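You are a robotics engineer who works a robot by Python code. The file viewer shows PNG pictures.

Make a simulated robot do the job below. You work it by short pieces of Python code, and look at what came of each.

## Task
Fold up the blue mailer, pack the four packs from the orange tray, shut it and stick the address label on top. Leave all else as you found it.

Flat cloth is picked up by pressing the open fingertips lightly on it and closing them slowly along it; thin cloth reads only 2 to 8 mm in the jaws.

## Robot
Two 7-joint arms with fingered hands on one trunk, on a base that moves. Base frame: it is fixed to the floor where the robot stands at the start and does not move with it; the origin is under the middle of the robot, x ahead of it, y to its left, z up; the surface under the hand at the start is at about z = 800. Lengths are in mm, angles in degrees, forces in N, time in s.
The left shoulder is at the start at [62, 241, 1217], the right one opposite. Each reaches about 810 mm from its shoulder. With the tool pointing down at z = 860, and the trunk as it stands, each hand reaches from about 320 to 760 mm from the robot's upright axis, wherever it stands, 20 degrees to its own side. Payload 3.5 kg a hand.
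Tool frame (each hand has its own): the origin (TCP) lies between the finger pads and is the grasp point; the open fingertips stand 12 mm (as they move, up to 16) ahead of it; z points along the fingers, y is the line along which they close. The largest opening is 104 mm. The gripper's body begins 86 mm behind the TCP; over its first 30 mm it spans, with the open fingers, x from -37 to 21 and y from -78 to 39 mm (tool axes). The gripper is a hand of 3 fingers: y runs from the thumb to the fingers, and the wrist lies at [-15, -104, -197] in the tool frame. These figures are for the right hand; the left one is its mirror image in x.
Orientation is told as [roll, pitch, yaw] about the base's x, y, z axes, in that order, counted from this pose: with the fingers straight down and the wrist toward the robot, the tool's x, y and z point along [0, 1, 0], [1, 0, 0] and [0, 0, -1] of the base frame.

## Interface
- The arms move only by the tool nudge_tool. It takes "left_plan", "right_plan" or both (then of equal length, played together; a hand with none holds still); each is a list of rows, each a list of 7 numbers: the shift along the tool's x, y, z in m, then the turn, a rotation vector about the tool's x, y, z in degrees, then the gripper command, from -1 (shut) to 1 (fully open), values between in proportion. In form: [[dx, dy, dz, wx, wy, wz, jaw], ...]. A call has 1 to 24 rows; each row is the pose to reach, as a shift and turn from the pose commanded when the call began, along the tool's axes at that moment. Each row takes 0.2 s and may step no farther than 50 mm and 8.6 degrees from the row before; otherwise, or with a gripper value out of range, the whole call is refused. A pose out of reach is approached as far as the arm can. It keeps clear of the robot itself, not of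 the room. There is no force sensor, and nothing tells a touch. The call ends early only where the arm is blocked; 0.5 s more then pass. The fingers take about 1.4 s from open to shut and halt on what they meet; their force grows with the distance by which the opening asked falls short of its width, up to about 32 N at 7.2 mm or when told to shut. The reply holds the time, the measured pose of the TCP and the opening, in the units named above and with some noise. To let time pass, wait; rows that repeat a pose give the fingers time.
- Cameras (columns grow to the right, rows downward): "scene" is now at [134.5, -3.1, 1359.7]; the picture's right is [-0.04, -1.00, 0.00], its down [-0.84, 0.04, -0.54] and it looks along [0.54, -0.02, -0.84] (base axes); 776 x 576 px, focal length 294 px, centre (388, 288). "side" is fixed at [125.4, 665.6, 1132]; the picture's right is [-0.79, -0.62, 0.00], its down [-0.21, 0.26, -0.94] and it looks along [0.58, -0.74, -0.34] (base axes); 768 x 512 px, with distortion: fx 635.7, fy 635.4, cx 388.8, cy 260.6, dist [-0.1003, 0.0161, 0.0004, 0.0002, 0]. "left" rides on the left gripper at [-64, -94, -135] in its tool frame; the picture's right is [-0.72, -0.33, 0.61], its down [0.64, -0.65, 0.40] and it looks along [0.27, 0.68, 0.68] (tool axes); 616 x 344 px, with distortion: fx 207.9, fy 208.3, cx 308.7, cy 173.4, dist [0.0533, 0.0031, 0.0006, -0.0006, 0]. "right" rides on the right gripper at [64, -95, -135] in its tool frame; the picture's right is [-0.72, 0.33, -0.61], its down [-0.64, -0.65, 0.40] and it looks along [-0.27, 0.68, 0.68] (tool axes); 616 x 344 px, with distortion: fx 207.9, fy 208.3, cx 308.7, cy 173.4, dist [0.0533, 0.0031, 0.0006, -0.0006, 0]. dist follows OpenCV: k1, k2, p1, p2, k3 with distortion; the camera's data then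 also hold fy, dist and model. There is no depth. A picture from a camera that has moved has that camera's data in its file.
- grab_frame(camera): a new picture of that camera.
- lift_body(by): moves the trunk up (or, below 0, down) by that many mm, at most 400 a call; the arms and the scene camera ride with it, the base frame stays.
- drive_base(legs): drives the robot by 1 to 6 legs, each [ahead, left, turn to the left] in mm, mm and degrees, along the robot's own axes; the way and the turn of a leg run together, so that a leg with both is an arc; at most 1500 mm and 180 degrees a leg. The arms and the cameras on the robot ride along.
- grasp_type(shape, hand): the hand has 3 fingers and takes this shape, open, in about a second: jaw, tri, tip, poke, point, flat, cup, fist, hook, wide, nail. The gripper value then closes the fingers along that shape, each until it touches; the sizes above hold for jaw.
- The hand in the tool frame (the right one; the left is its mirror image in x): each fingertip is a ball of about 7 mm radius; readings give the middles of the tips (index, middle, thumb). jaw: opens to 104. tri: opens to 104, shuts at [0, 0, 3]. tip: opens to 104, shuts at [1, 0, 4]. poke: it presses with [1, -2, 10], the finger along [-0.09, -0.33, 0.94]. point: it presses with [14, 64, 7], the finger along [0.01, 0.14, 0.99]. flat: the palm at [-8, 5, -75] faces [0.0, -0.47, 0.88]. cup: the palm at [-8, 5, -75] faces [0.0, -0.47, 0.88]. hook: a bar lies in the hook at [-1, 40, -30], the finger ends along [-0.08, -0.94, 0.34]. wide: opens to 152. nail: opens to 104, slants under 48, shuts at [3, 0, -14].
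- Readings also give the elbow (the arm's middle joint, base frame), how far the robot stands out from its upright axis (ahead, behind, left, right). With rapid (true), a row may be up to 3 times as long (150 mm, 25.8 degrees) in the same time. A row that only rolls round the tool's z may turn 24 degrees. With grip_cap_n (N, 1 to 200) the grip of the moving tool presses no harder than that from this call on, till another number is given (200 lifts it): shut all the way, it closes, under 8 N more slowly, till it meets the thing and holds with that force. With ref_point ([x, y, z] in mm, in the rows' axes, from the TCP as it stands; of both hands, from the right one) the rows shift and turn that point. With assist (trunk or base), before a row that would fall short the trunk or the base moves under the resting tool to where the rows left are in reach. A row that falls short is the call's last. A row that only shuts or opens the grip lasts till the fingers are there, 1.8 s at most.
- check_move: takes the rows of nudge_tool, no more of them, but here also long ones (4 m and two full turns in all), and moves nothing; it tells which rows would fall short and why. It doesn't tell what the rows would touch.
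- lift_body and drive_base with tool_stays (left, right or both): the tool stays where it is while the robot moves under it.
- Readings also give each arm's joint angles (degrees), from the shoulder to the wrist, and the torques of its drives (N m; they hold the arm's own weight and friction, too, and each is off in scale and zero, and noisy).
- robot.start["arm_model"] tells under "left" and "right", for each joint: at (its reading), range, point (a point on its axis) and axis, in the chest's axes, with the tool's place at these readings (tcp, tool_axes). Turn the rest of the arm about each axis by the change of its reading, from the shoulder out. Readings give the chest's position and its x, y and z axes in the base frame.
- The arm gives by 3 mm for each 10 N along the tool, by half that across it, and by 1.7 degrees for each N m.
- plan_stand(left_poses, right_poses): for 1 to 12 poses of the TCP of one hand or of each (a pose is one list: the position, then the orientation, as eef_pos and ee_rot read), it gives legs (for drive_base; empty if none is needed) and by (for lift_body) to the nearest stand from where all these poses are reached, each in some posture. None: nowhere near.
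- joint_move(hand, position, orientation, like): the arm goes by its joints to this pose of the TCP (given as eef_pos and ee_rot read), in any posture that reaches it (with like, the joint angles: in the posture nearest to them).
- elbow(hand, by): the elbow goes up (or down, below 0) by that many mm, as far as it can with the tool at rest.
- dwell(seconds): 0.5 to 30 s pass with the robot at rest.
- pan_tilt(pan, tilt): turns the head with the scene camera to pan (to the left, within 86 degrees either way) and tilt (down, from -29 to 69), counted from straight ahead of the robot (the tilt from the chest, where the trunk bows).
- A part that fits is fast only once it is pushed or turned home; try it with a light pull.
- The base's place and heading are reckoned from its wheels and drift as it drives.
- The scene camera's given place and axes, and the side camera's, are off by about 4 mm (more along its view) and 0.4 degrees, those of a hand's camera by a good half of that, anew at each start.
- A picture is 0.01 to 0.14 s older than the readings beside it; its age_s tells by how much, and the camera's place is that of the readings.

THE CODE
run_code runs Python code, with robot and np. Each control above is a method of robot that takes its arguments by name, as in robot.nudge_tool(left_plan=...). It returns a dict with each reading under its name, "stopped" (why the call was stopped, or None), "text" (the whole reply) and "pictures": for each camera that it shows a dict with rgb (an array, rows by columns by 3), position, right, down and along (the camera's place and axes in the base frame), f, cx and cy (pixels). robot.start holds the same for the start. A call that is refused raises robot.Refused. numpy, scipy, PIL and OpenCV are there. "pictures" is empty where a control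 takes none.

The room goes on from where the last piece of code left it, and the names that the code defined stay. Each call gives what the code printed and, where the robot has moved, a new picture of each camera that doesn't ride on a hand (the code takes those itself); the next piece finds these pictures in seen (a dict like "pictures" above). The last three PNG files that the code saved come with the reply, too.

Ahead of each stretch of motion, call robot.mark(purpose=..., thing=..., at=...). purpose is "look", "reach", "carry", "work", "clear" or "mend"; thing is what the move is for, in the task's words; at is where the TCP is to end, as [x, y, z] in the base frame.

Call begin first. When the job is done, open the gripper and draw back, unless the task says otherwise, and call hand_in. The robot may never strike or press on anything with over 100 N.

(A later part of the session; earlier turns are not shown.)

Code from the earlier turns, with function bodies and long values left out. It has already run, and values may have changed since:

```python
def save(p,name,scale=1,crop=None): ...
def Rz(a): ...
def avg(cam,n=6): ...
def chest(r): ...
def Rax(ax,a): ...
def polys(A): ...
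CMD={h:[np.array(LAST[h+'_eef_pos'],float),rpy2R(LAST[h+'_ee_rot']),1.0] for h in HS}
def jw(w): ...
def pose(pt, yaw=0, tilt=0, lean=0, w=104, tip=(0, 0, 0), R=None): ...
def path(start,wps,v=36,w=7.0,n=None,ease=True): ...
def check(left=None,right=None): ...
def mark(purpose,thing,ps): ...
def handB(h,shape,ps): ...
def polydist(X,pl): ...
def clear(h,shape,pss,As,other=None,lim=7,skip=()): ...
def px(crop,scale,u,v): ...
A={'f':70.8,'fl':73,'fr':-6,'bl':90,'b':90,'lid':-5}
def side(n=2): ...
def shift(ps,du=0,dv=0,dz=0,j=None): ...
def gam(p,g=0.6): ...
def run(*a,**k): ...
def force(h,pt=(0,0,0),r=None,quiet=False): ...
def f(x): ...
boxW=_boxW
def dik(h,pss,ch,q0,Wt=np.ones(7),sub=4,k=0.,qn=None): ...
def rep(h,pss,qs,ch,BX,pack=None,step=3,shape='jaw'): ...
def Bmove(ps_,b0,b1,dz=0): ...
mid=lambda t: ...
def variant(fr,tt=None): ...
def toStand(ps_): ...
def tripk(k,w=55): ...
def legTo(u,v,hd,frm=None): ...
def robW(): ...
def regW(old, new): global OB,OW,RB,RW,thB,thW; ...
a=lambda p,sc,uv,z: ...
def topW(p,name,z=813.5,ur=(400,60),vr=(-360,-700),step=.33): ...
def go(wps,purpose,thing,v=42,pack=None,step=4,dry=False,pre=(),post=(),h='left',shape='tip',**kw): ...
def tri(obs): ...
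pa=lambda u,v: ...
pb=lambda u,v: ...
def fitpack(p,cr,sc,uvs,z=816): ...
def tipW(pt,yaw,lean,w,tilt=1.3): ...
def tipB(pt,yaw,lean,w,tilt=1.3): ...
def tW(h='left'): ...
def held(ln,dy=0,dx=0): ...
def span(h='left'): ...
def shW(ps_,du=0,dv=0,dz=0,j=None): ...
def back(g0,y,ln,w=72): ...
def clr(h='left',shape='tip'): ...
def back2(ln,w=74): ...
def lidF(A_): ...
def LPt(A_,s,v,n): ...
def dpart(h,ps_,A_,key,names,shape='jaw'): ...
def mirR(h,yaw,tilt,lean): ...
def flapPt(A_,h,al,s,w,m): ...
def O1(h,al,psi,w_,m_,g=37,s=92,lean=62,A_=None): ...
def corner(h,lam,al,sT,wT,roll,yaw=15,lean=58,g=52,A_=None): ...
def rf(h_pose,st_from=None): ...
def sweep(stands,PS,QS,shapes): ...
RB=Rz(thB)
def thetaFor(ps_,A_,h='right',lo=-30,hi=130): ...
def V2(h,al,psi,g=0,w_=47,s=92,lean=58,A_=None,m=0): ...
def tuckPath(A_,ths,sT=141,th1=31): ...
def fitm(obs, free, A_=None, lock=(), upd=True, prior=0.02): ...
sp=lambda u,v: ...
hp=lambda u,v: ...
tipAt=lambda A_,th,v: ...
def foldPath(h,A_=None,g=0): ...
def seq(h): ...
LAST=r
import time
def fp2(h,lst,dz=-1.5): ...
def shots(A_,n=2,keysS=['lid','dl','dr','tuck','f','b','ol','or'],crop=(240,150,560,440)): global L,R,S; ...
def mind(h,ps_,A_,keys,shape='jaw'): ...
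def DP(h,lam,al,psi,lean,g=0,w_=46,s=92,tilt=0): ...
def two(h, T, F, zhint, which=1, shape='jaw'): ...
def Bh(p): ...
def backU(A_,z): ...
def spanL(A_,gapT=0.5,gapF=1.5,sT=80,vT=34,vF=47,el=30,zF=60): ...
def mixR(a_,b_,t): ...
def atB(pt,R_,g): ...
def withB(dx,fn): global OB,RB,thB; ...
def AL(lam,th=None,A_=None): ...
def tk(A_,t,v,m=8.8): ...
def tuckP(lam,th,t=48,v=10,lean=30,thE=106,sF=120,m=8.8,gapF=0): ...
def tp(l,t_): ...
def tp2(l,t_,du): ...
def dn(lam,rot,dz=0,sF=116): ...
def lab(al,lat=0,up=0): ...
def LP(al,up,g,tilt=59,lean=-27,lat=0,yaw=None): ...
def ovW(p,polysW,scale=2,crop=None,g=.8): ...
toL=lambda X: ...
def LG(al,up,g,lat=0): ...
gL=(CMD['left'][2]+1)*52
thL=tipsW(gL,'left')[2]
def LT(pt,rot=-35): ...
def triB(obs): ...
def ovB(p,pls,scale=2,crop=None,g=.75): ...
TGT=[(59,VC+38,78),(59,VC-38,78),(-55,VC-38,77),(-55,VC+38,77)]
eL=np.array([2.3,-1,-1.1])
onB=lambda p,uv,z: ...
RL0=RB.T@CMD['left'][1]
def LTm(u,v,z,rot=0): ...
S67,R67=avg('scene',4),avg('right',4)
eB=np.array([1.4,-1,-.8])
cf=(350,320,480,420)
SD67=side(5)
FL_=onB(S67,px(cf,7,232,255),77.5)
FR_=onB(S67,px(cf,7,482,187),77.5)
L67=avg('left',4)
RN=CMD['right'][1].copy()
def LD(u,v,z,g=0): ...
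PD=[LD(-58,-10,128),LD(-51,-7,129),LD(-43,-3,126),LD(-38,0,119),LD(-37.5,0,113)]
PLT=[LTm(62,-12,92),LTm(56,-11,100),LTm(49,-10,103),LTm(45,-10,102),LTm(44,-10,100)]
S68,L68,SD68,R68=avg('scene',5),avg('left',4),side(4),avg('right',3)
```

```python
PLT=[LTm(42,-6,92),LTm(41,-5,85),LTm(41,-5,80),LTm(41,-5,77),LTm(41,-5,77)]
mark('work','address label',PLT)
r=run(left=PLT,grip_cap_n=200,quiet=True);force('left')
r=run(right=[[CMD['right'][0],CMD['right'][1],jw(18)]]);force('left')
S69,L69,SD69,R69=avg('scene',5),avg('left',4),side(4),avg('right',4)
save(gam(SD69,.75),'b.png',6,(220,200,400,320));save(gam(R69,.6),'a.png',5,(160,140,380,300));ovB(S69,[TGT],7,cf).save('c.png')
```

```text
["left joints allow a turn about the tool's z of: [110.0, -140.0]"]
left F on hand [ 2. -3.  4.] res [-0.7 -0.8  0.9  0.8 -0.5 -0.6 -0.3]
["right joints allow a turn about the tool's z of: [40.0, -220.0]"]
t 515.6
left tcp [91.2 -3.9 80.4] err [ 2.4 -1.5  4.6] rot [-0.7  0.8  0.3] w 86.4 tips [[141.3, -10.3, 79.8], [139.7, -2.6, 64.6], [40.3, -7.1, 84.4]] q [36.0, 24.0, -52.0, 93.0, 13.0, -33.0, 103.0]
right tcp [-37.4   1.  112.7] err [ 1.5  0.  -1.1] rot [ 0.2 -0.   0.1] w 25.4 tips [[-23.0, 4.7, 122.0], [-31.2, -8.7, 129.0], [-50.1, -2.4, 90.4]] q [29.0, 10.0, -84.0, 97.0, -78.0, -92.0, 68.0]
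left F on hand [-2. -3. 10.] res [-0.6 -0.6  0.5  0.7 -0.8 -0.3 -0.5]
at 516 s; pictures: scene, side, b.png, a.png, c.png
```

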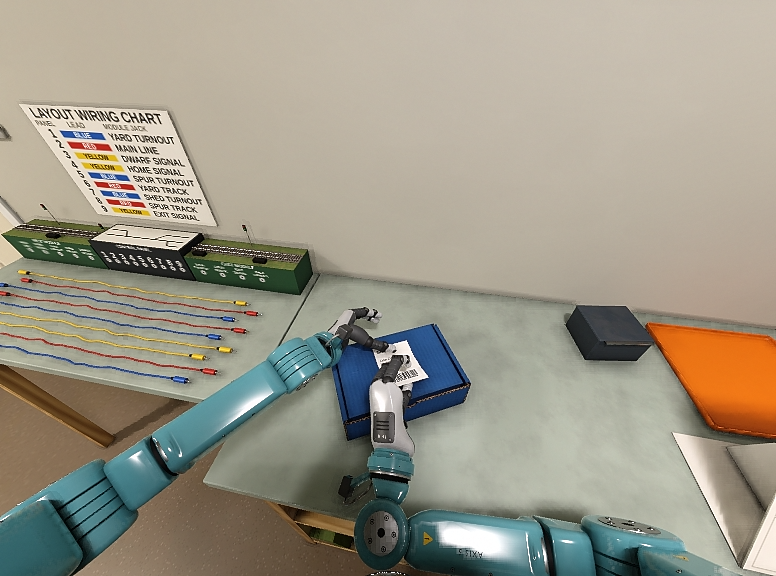

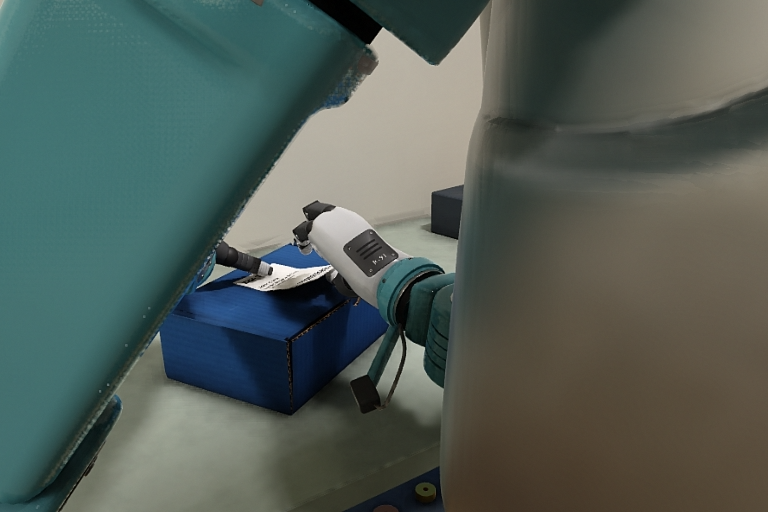

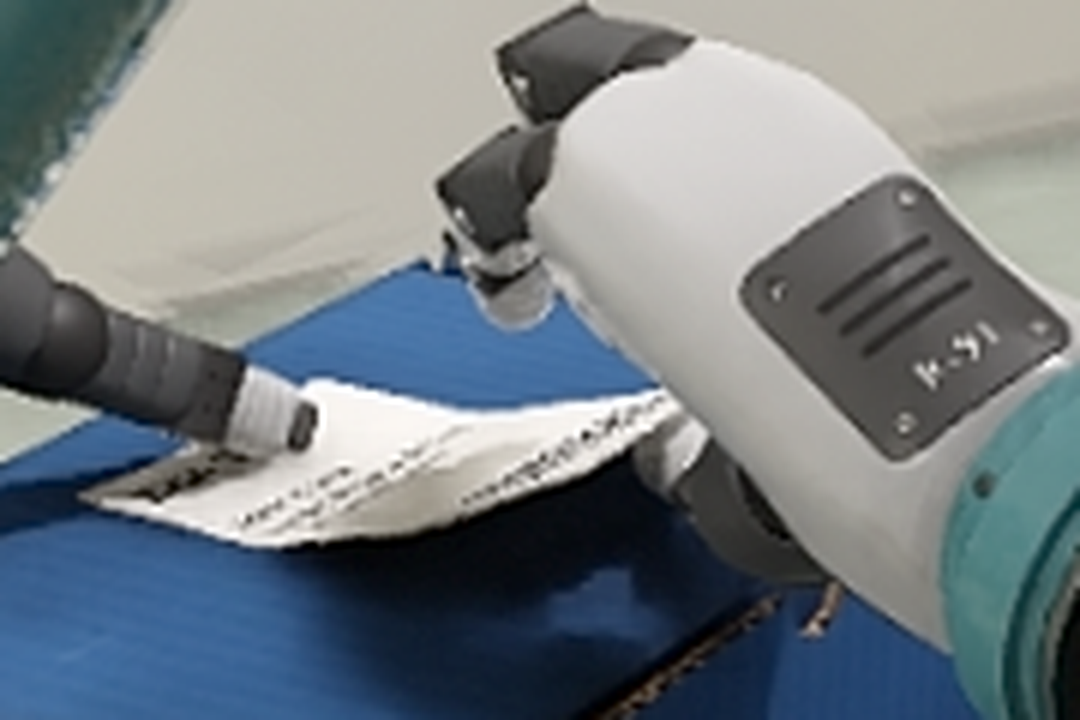

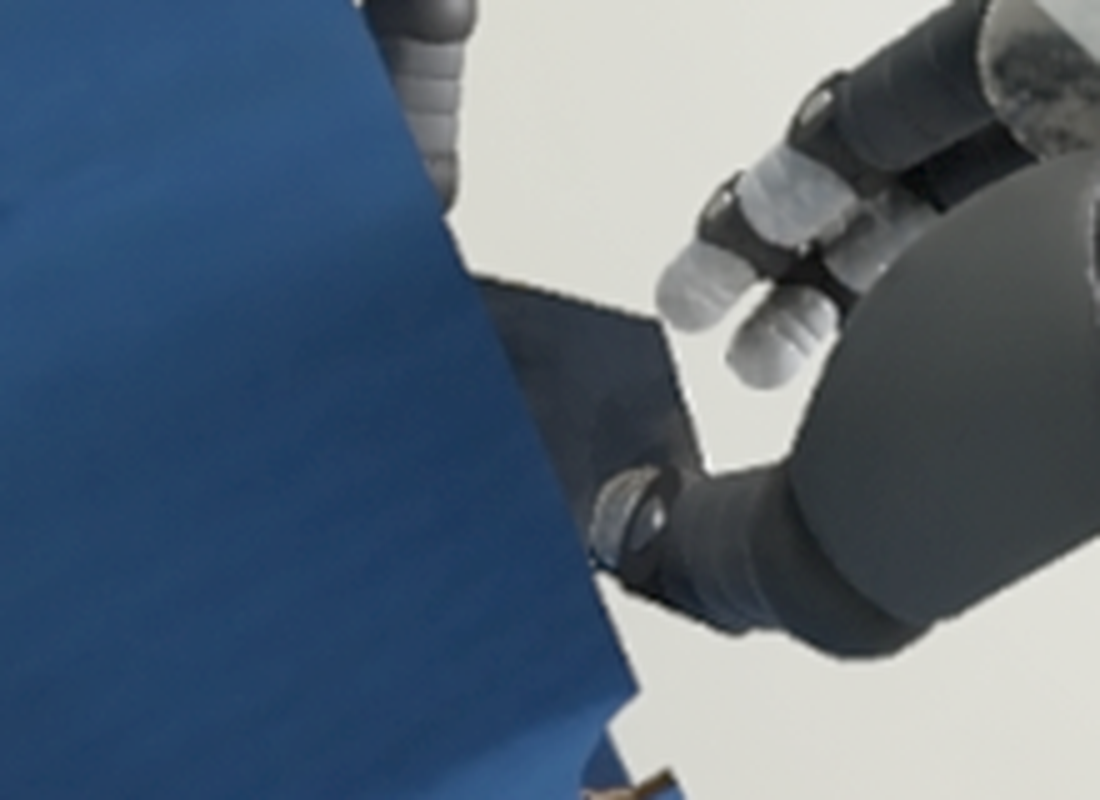

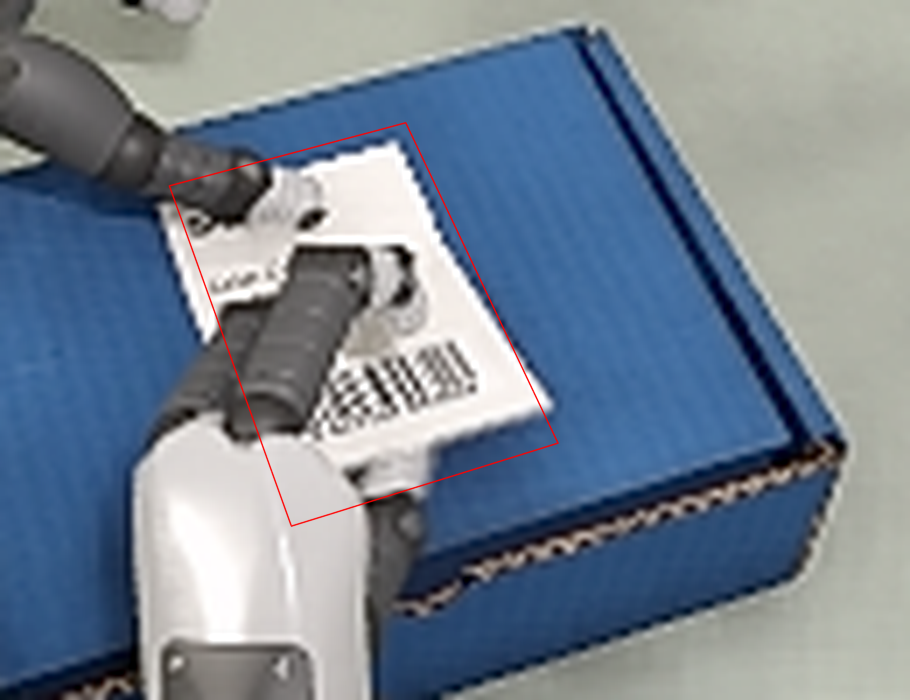

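```python
c0=CMD['right']
PRo=[shift(c0,-3,0,4),shift(c0,-8,0,7),shift(c0,-13,0,7.5),shift(c0,-17,0,7.5)]
mark('clear','address label',PRo)
r=run(left=[shift(CMD['left'],0,0,-2)],right=PRo);force('left');force('right')
S70,L70,SD70,R70=avg('scene',5),avg('left',4),side(4),avg('right',4)
save(gam(SD70,.75),'b.png',6,(220,200,400,320));save(gam(R70,.6),'a.png',5,(160,140,380,300));ovB(S70,[TGT],7,cf).save('c.png')
```

```text
["left joints allow a turn about the tool's z of: [100.0, -140.0]", "right joints allow a turn about the tool's z of: [50.0, -220.0]"]
t 517.4
left tcp [91.6 -4.3 80.9] err [ 2.9 -1.8  7.1] rot [-1.   0.9  0.2] w 85.7 tips [[141.7, -10.7, 80.3], [140.1, -3.0, 65.0], [40.8, -7.3, 85.0]] q [36.0, 25.0, -52.0, 93.0, 13.0, -33.0, 103.0]
right tcp [-56.4   0.2 121.6] err [-0.5 -0.8  0.3] rot [ 0.2 -0.   0.2] w 18.5 tips [[-41.9, 3.9, 130.9], [-50.1, -9.5, 137.9], [-62.9, -3.1, 106.0]] q [28.0, 12.0, -85.0, 101.0, -80.0, -94.0, 65.0]
left F on hand [-3. -3. 13.] res [-0.2 -0.3 -0.   0.7 -0.9 -0.2 -0.6]
right F on hand [-2.  0.  1.] res [ 0.1 -0.1  0.1  0.5  0.2 -0.1 -0. ]
at 517 s; pictures: scene, side, b.png, a.png, c.png
```

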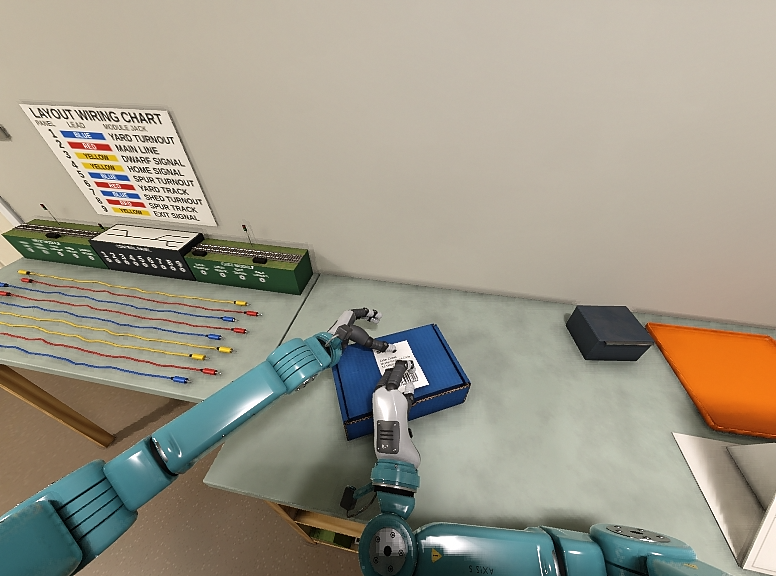

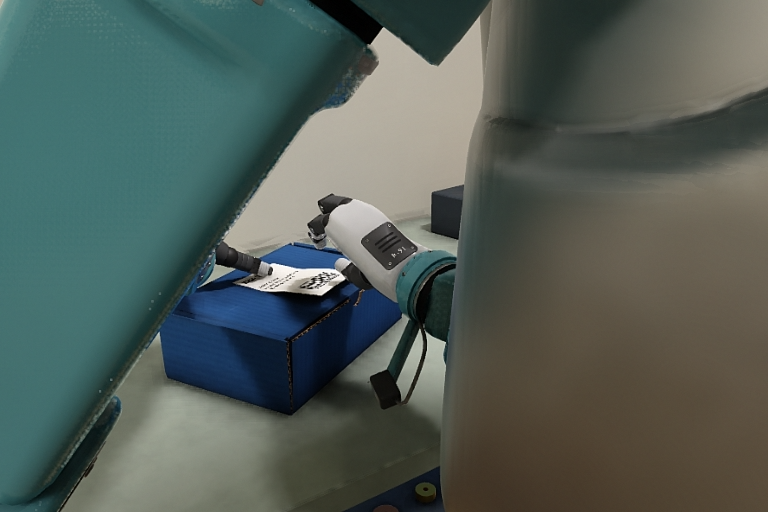

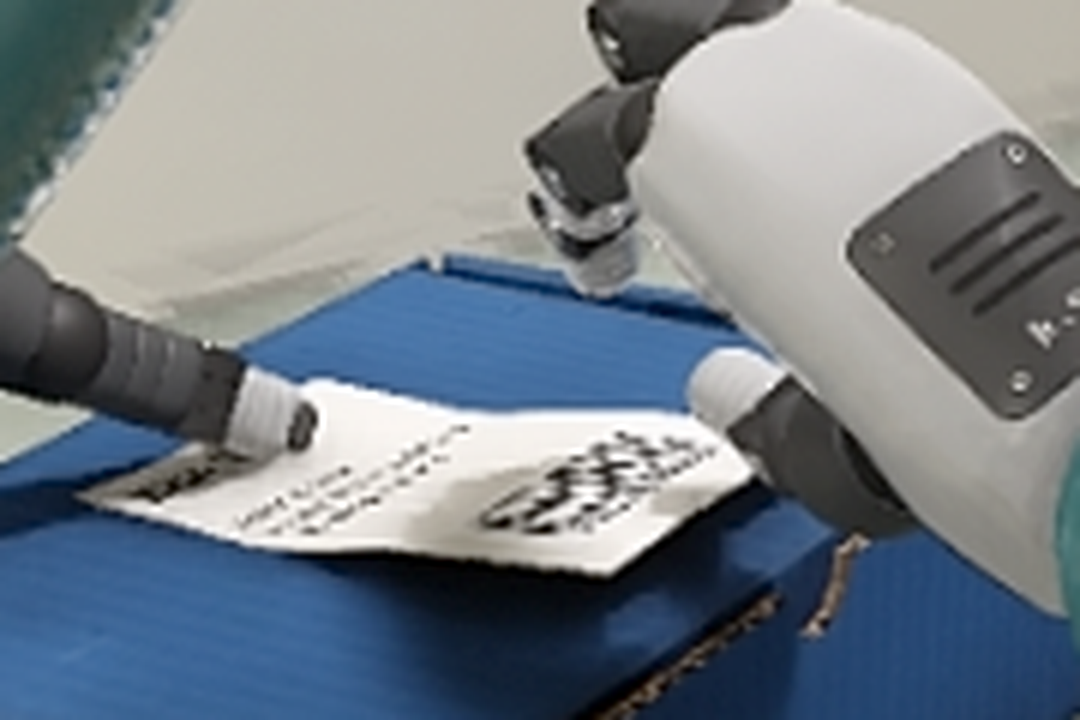

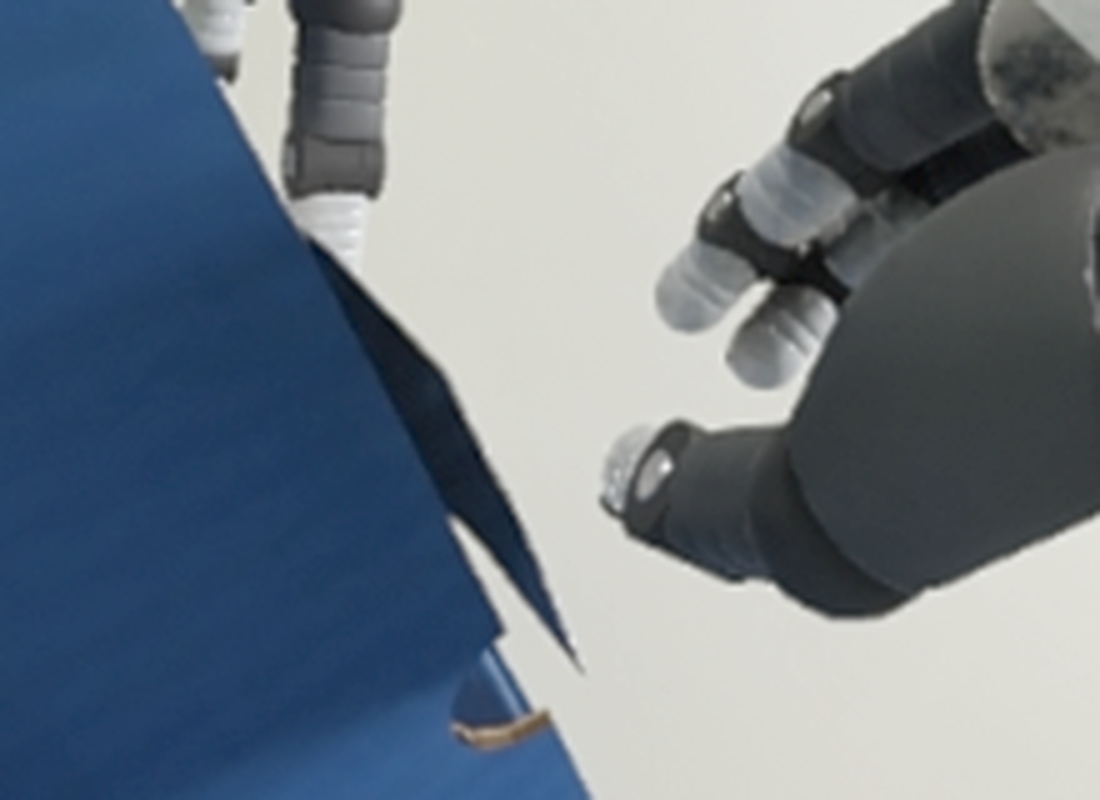

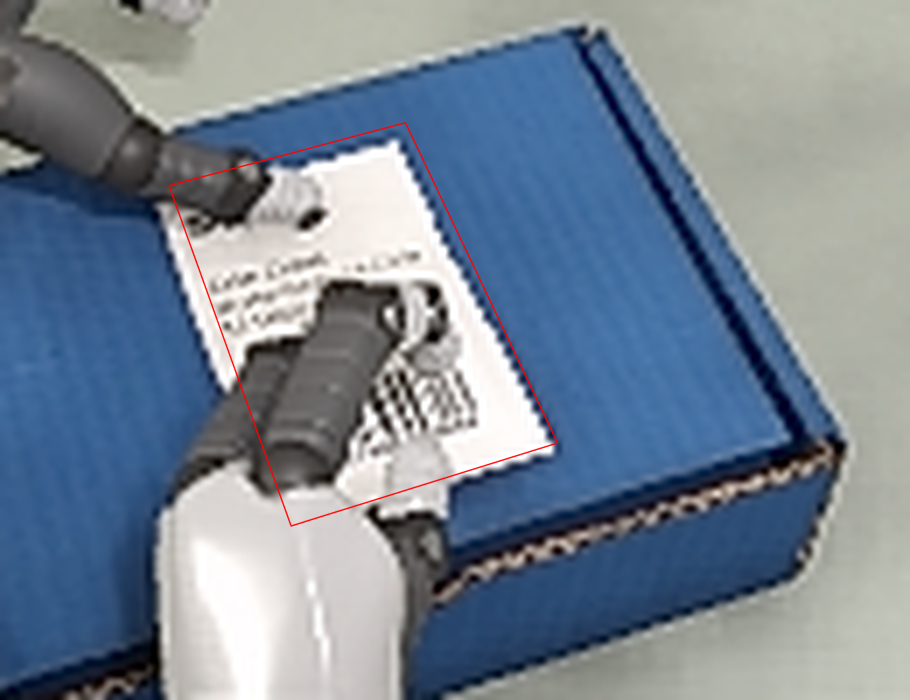

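```python
def lidz(u): return 77.9-(76-u)*0.016   # top of the lid
def RUB(u,v,rot,dz=-6.5): return LTm(u,v,lidz(u)+7.6+dz,rot)
sc=[(34,-5,-4),(24,-5,-10),(12,-5,-16),(0,-5,-21),(-14,-5,-23),(-28,-5,-23),(-41,-5,-23),(-51,-5,-23)]
PLr=[RUB(*x) for x in sc]
for x in sc[::2]+[sc[-1],(-51,-33,-23),(44,-33,-23),(44,23,-23),(-51,23,-23)]:
    p_=RUB(*x,dz=0);X,r_,nm=handB('left','jaw',shift(p_,*eL));o={}
    for n_ in ['thumbtip','thumb','thumbbase','palm','middletip','wrist','cam']:
        m=nm==n_;o[n_]=int(round(min((polydist(X[m],polys(A)[k])-r_[m]-1.5).min() for k in ['lid','ol','b','f'])))
    print(x,o)
c0=CMD['right'];REST=pose((-125,-150,175),-15,40,0,w=50)
PRo=path(c0,[shift(c0,-25,-12,22),REST],v=36)
c=chest(LAST);rep('right',PRo,dik('right',PRo,c,LAST['right_joint angles'],sub=2),c,boxW(),step=2)
rep('left',PLr,dik('left',PLr,c,LAST['left_joint angles'],sub=2),c,boxW(),step=3)
clear('left','jaw',PLr[:3],A,other=('right','jaw',PRo[:3]),lim=-20)
check(left=PLr,right=PRo)
```

```text
(34, -5, -4) {'thumbtip': -1, 'thumb': 7, 'thumbbase': 23, 'palm': 26, 'middletip': 45, 'wrist': 30, 'cam': 91}
(12, -5, -16) {'thumbtip': -1, 'thumb': 7, 'thumbbase': 24, 'palm': 27, 'middletip': 28, 'wrist': 25, 'cam': 82}
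(-14, -5, -23) {'thumbtip': -1, 'thumb': 6, 'thumbbase': 24, 'palm': 24, 'middletip': 21, 'wrist': 21, 'cam': 75}
(-41, -5, -23) {'thumbtip': -1, 'thumb': 7, 'thumbbase': 24, 'palm': 24, 'middletip': 20, 'wrist': 21, 'cam': 78}
(-51, -5, -23) {'thumbtip': -1, 'thumb': 7, 'thumbbase': 24, 'palm': 23, 'middletip': 20, 'wrist': 21, 'cam': 81}
(-51, -33, -23) {'thumbtip': -1, 'thumb': 7, 'thumbbase': 24, 'palm': 25, 'middletip': 20, 'wrist': 22, 'cam': 82}
(44, -33, -23) {'thumbtip': -1, 'thumb': 6, 'thumbbase': 24, 'palm': 27, 'middletip': 60, 'wrist': 22, 'cam': 79}
(44, 23, -23) {'thumbtip': -1, 'thumb': 6, 'thumbbase': 24, 'palm': 28, 'middletip': 60, 'wrist': 33, 'cam': 82}
(-51, 23, -23) {'thumbtip': -1, 'thumb': 7, 'thumbbase': 24, 'palm': 27, 'middletip': 20, 'wrist': 32, 'cam': 86}
0 [-33 155 933] [ 27  14 -86 105 -81 -95  62] e 0 sw 32 arm box 144 hand box 30
2 [-35 116 955] [ 26  23 -84 122 -74 -94  60] e 0 sw 33 arm board 143 hand box 59
4 [-24  70 969] [ 26  36 -78 138 -60 -90  65] e 0 sw 42 arm board 106 hand box 76
6 [ -7  16 975] [ 26  56 -69 142 -41 -81  79] e 41 sw 69 arm board 112 hand box 91
7 [ -1   1 975] [ 26  63 -67 142 -37 -76  84] e 52 sw 78 arm board 126 hand box 96
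0 [ 94 236 881] [ 33  24 -51  95   5 -33 103] e 0 sw 45 arm box 52 hand box -5
3 [ 64 217 895] [ 19  19 -44 102 -22 -27 103] e 0 sw 31 arm box 36 hand box -5
6 [ 28 195 896] [ 12  17 -44 108 -29 -28 102] e 0 sw 23 arm box 45 hand box -5
7 [ 20 189 896] [ 10  17 -44 109 -31 -29 102] e 0 sw 21 arm box 50 hand box -5
left 8 ['every row is in reach']
right 8 ["right hand would fall short: row 3, 4, 5, 6, 7, 8 (row 3: the arm would meet the robot's body; short by 19.0 mm and 5.0 degrees; the last pose is in reach with the trunk moved by 50.0 mm; with assist the robot looks for a place from which the rows are in reach)"]
at 517 s; pictures: scene, side
```

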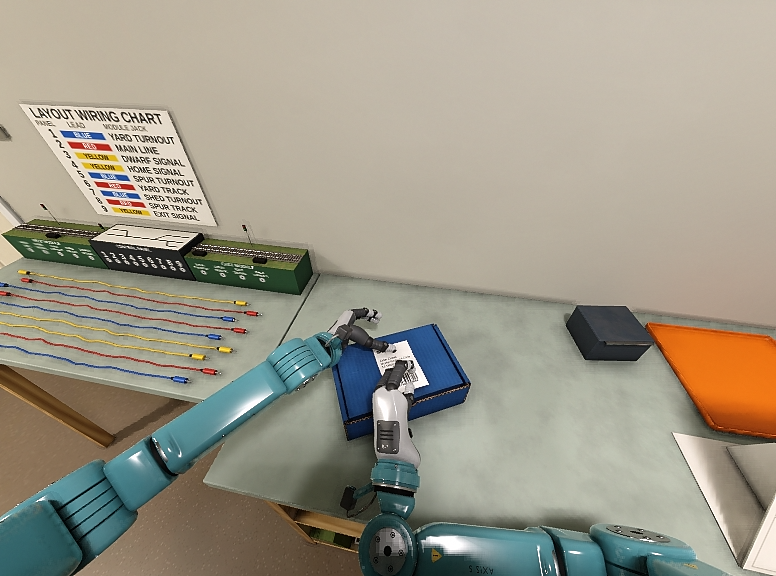

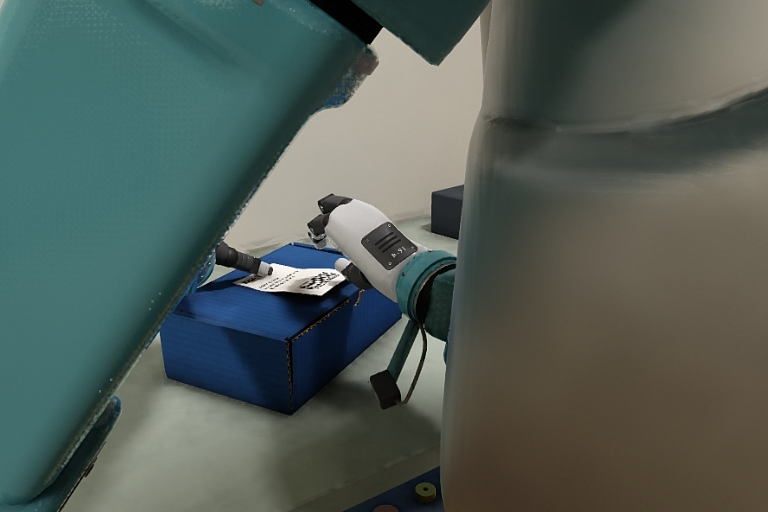

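```python
def LT2(pt,rot,st): return pose(np.array(pt)-eL,w=gL,R=Rax([1,0,0],st)@Rax([0,1,0],rot)@RL0,tip=thL)
def RUB(u,v,rot=-21,st=12,dz=-6.5): return LT2([u,v,lidz(u)+7.6+dz],rot,st)
sc=[(35,-5,-3,2),(26,-5,-8,5),(14,-5,-14,8),(1,-5,-19,11),(-13,-5,-21,12),(-27,-5,-21,12),(-40,-5,-21,12),(-50,-5,-21,12)]
PLr=[RUB(*x) for x in sc]
for x in [sc[2],sc[3],sc[4],sc[-1],(-51,-33),(44,-33),(44,23)]:
    p_=RUB(*x,dz=0);X,r_,nm=handB('left','jaw',shift(p_,*eL));o={}
    for n_ in ['thumbtip','thumb','palm','middletip','wrist']:
        m=nm==n_;o[n_]=int(round(min((polydist(X[m],polys(A)[k])-r_[m]-1.5).min() for k in ['lid','ol','b','f'])))
    print(x,o)
REST=pose((-45,-215,160),-18,48,-15,w=60)
PRo=path(c0,[shift(c0,-4,-25,20),REST],v=36)
rep('right',PRo,dik('right',PRo,c,LAST['right_joint angles'],sub=2),c,boxW(),step=2)
rep('left',PLr,dik('left',PLr,c,LAST['left_joint angles'],sub=2),c,boxW(),step=3)
print('--');clear('left','jaw',[CMD['left']]*2+PLr,A,other=('right','jaw',PRo),lim=-20)
check(left=PLr,right=PRo)
```

```text
(14, -5, -14, 8) {'thumbtip': -1, 'thumb': 9, 'palm': 45, 'middletip': 29, 'wrist': 44}
(1, -5, -19, 11) {'thumbtip': -1, 'thumb': 10, 'palm': 49, 'middletip': 22, 'wrist': 48}
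(-13, -5, -21, 12) {'thumbtip': -1, 'thumb': 10, 'palm': 50, 'middletip': 18, 'wrist': 48}
(-50, -5, -21, 12) {'thumbtip': -1, 'thumb': 10, 'palm': 50, 'middletip': 17, 'wrist': 48}
(-51, -33) {'thumbtip': -1, 'thumb': 10, 'palm': 50, 'middletip': 17, 'wrist': 50}
(44, -33) {'thumbtip': -1, 'thumb': 10, 'palm': 51, 'middletip': 60, 'wrist': 52}
(44, 23) {'thumbtip': -1, 'thumb': 10, 'palm': 49, 'middletip': 60, 'wrist': 53}
0 [-19 154 933] [ 28  14 -85 105 -79 -94  63] e 0 sw 34 arm box 133 hand box 27
2 [  6 106 950] [ 28  24 -80 117 -72 -92  63] e 0 sw 39 arm board 136 hand box 45
4 [ 42  55 957] [ 29  34 -74 125 -61 -89  68] e 0 sw 49 arm board 102 hand box 49
6 [ 88   3 960] [ 31  46 -66 128 -47 -82  75] e 0 sw 62 arm board 88 hand box 74
7 [101 -11 960] [ 32  49 -64 127 -43 -80  78] e 0 sw 66 arm board 89 hand box 86
0 [ 95 237 880] [ 35  24 -52  96   7 -36 103] e 0 sw 46 arm box 57 hand box -5
3 [ 66 215 893] [ 30  23 -54 105 -13 -44  99] e 0 sw 41 arm box 59 hand box -5
6 [ 32 193 894] [ 25  22 -56 111 -20 -48  98] e 0 sw 36 arm box 66 hand box -5
7 [ 23 187 894] [ 23  22 -56 113 -21 -49  99] e 0 sw 35 arm box 70 hand box -5
--
left 8 ['every row is in reach']
right 8 ['every row is in reach']
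at 517 s; pictures: scene, side
```

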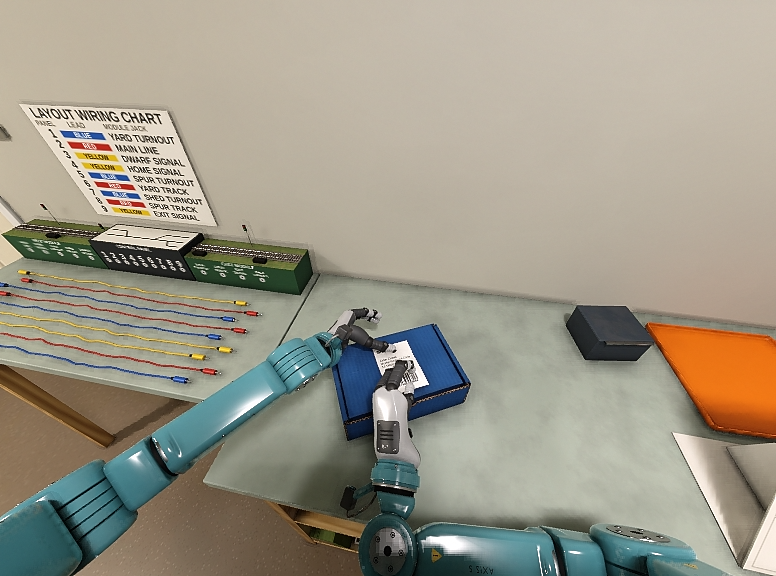

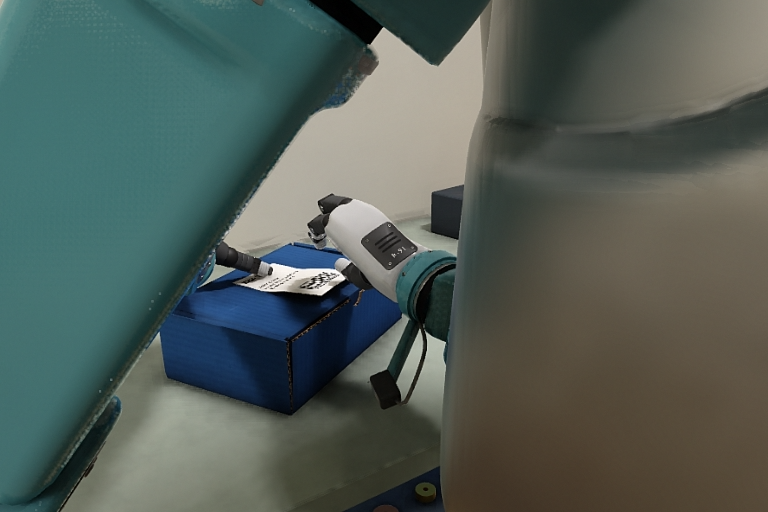

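```python
mark('work','address label',PLr[:3])
r=run(left=[CMD['left']]*5+PLr[:3],right=PRo);force('left')
S71,L71,SD71=avg('scene',5),avg('left',4),side(4)
save(gam(SD71,.75),'b.png',6,(220,200,400,320));ovB(L71,[TGT],4,(260,170,540,344)).save('a.png');ovB(S71,[TGT],7,cf).save('c.png')
```

```text
["left joints allow a turn about the tool's z of: [320.0, -160.0]", "right joints allow a turn about the tool's z of: [120.0, -310.0]"]
t 520.2
left tcp [65.4 -5.4 97.5] err [ 4.6 -1.5  8.4] rot [-0.7  0.6  0.5] w 85.5 tips [[114.1, -13.1, 108.3], [116.3, -3.3, 94.4], [13.6, -5.4, 87.9]] q [32.0, 24.0, -53.0, 102.0, -6.0, -42.0, 101.0]
right tcp [ -42.2 -217.1  160.3] err [ 2.8 -2.1  0.3] rot [ 0.  -0.   0.2] w 58.6 tips [[-13.6, -220.3, 183.2], [-21.4, -236.4, 187.3], [-65.1, -212.2, 130.0]] q [32.0, 49.0, -64.0, 127.0, -42.0, -79.0, 78.0]
left F on hand [ 6. -1. 13.] res [ 0.1 -0.3 -0.2  0.3 -0.3 -0.2 -0.5]
at 520 s; pictures: scene, side, b.png, a.png, c.png
```

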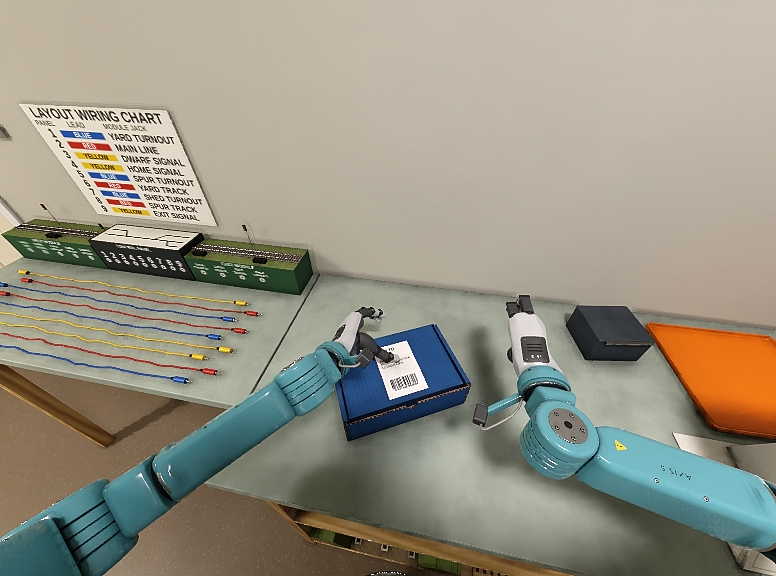

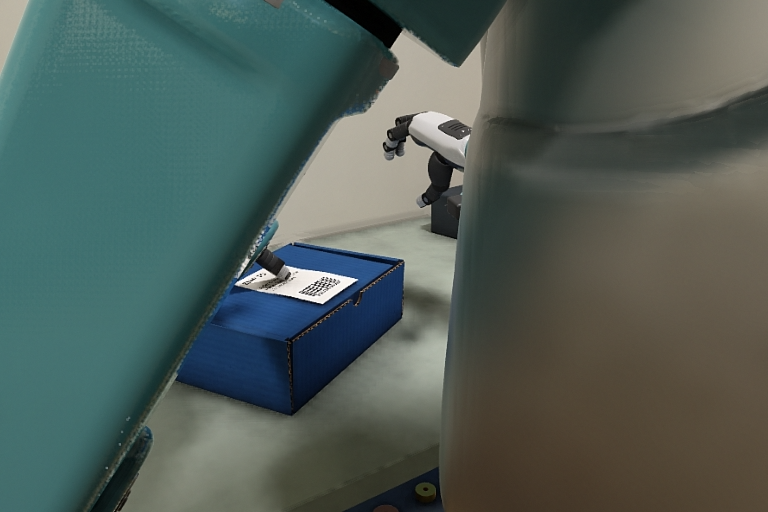

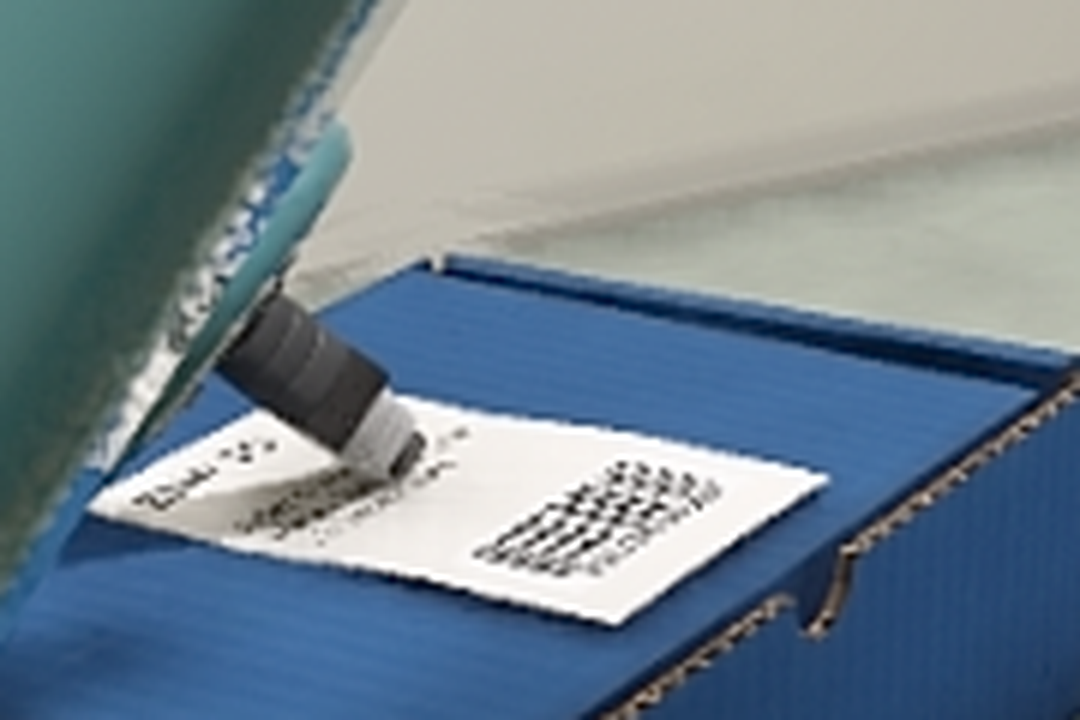

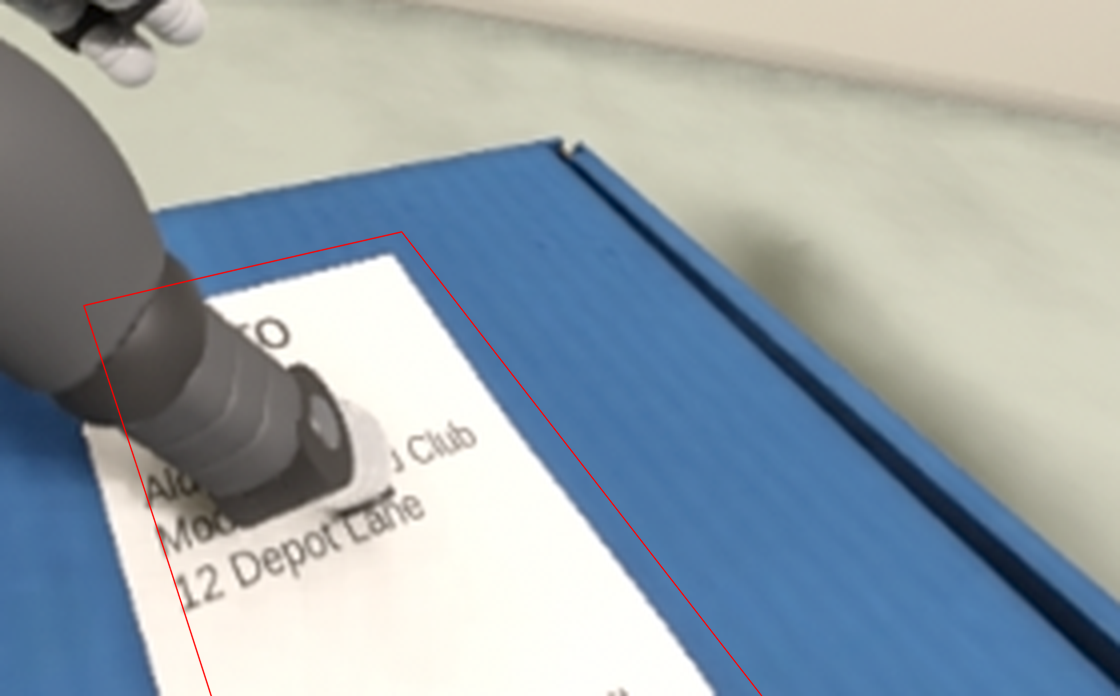

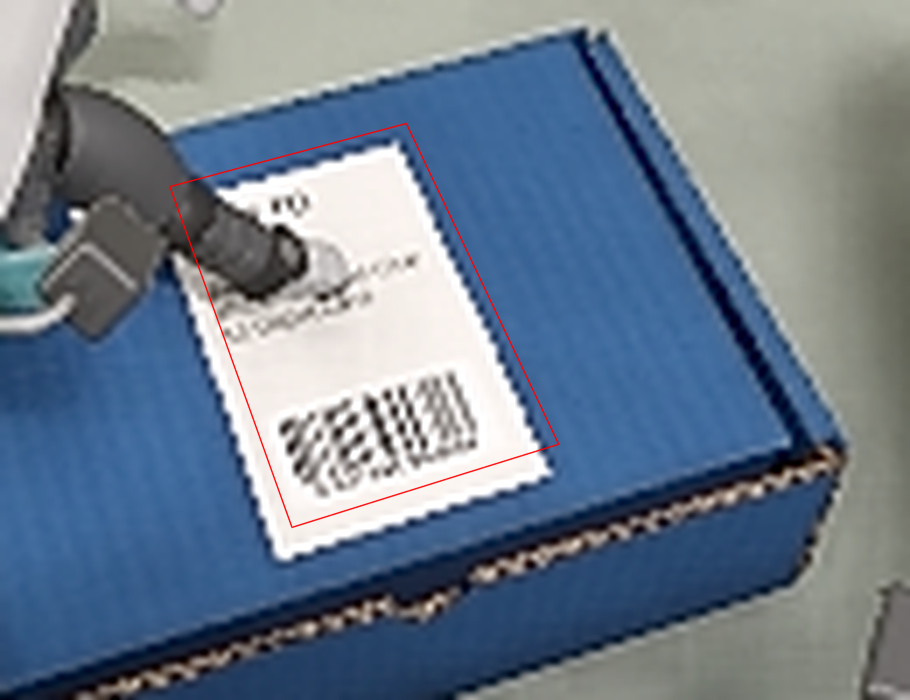

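```python
def RB2(u,v,rot=-21,st=12): return RUB(u,v,rot,st,dz=-3.2)
sc=[(0,-5,-19,11),(-16,-5),(-32,-5),(-46,-5),(-55,-6),(-55,-20),(-53,-33),(-36,-34),(-14,-34),(8,-34),(28,-34),(44,-33),(46,-18),(46,4),(45,22),(30,24),(8,24),(-14,24),(-34,24),(-48,23),(-55,21),(-55,8)]
PLr=[RB2(*x) for x in sc]
check(left=PLr)
mark('work','address label',PLr)
r=run(left=PLr);force('left')
S72,L72,SD72,R72=avg('scene',5),avg('left',4),side(4),avg('right',4)
save(gam(SD72,.75),'b.png',4,(150,190,430,430));save(gam(R72,.7),'a.png',2);ovB(S72,[TGT],5,(310,290,490,450)).save('c.png')
```

```text
left 22 ['every row is in reach']
["left joints allow a turn about the tool's z of: [330.0, -70.0]"]
t 525.2
left tcp [-4.9  7.2 99.9] err [ 4.9 -0.   2.8] rot [0.  0.4 0.2] w 84.3 tips [[42.0, -2.9, 115.8], [46.6, 9.2, 104.4], [-58.1, 10.7, 83.0]] q [23.0, 24.0, -56.0, 116.0, -19.0, -50.0, 98.0]
right tcp [ -43.9 -215.7  160.4] err [ 1.1 -0.7  0.4] rot [ 0.  -0.   0.3] w 58.6 tips [[-15.3, -218.8, 183.3], [-23.1, -234.9, 187.4], [-66.9, -210.8, 130.1]] q [32.0, 49.0, -64.0, 127.0, -42.0, -79.0, 78.0]
left F on hand [0. 4. 8.] res [-0.4 -0.7  0.1  0.1 -0.3 -0.3 -0.3]
at 525 s; pictures: scene, side, b.png, a.png, c.png
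```

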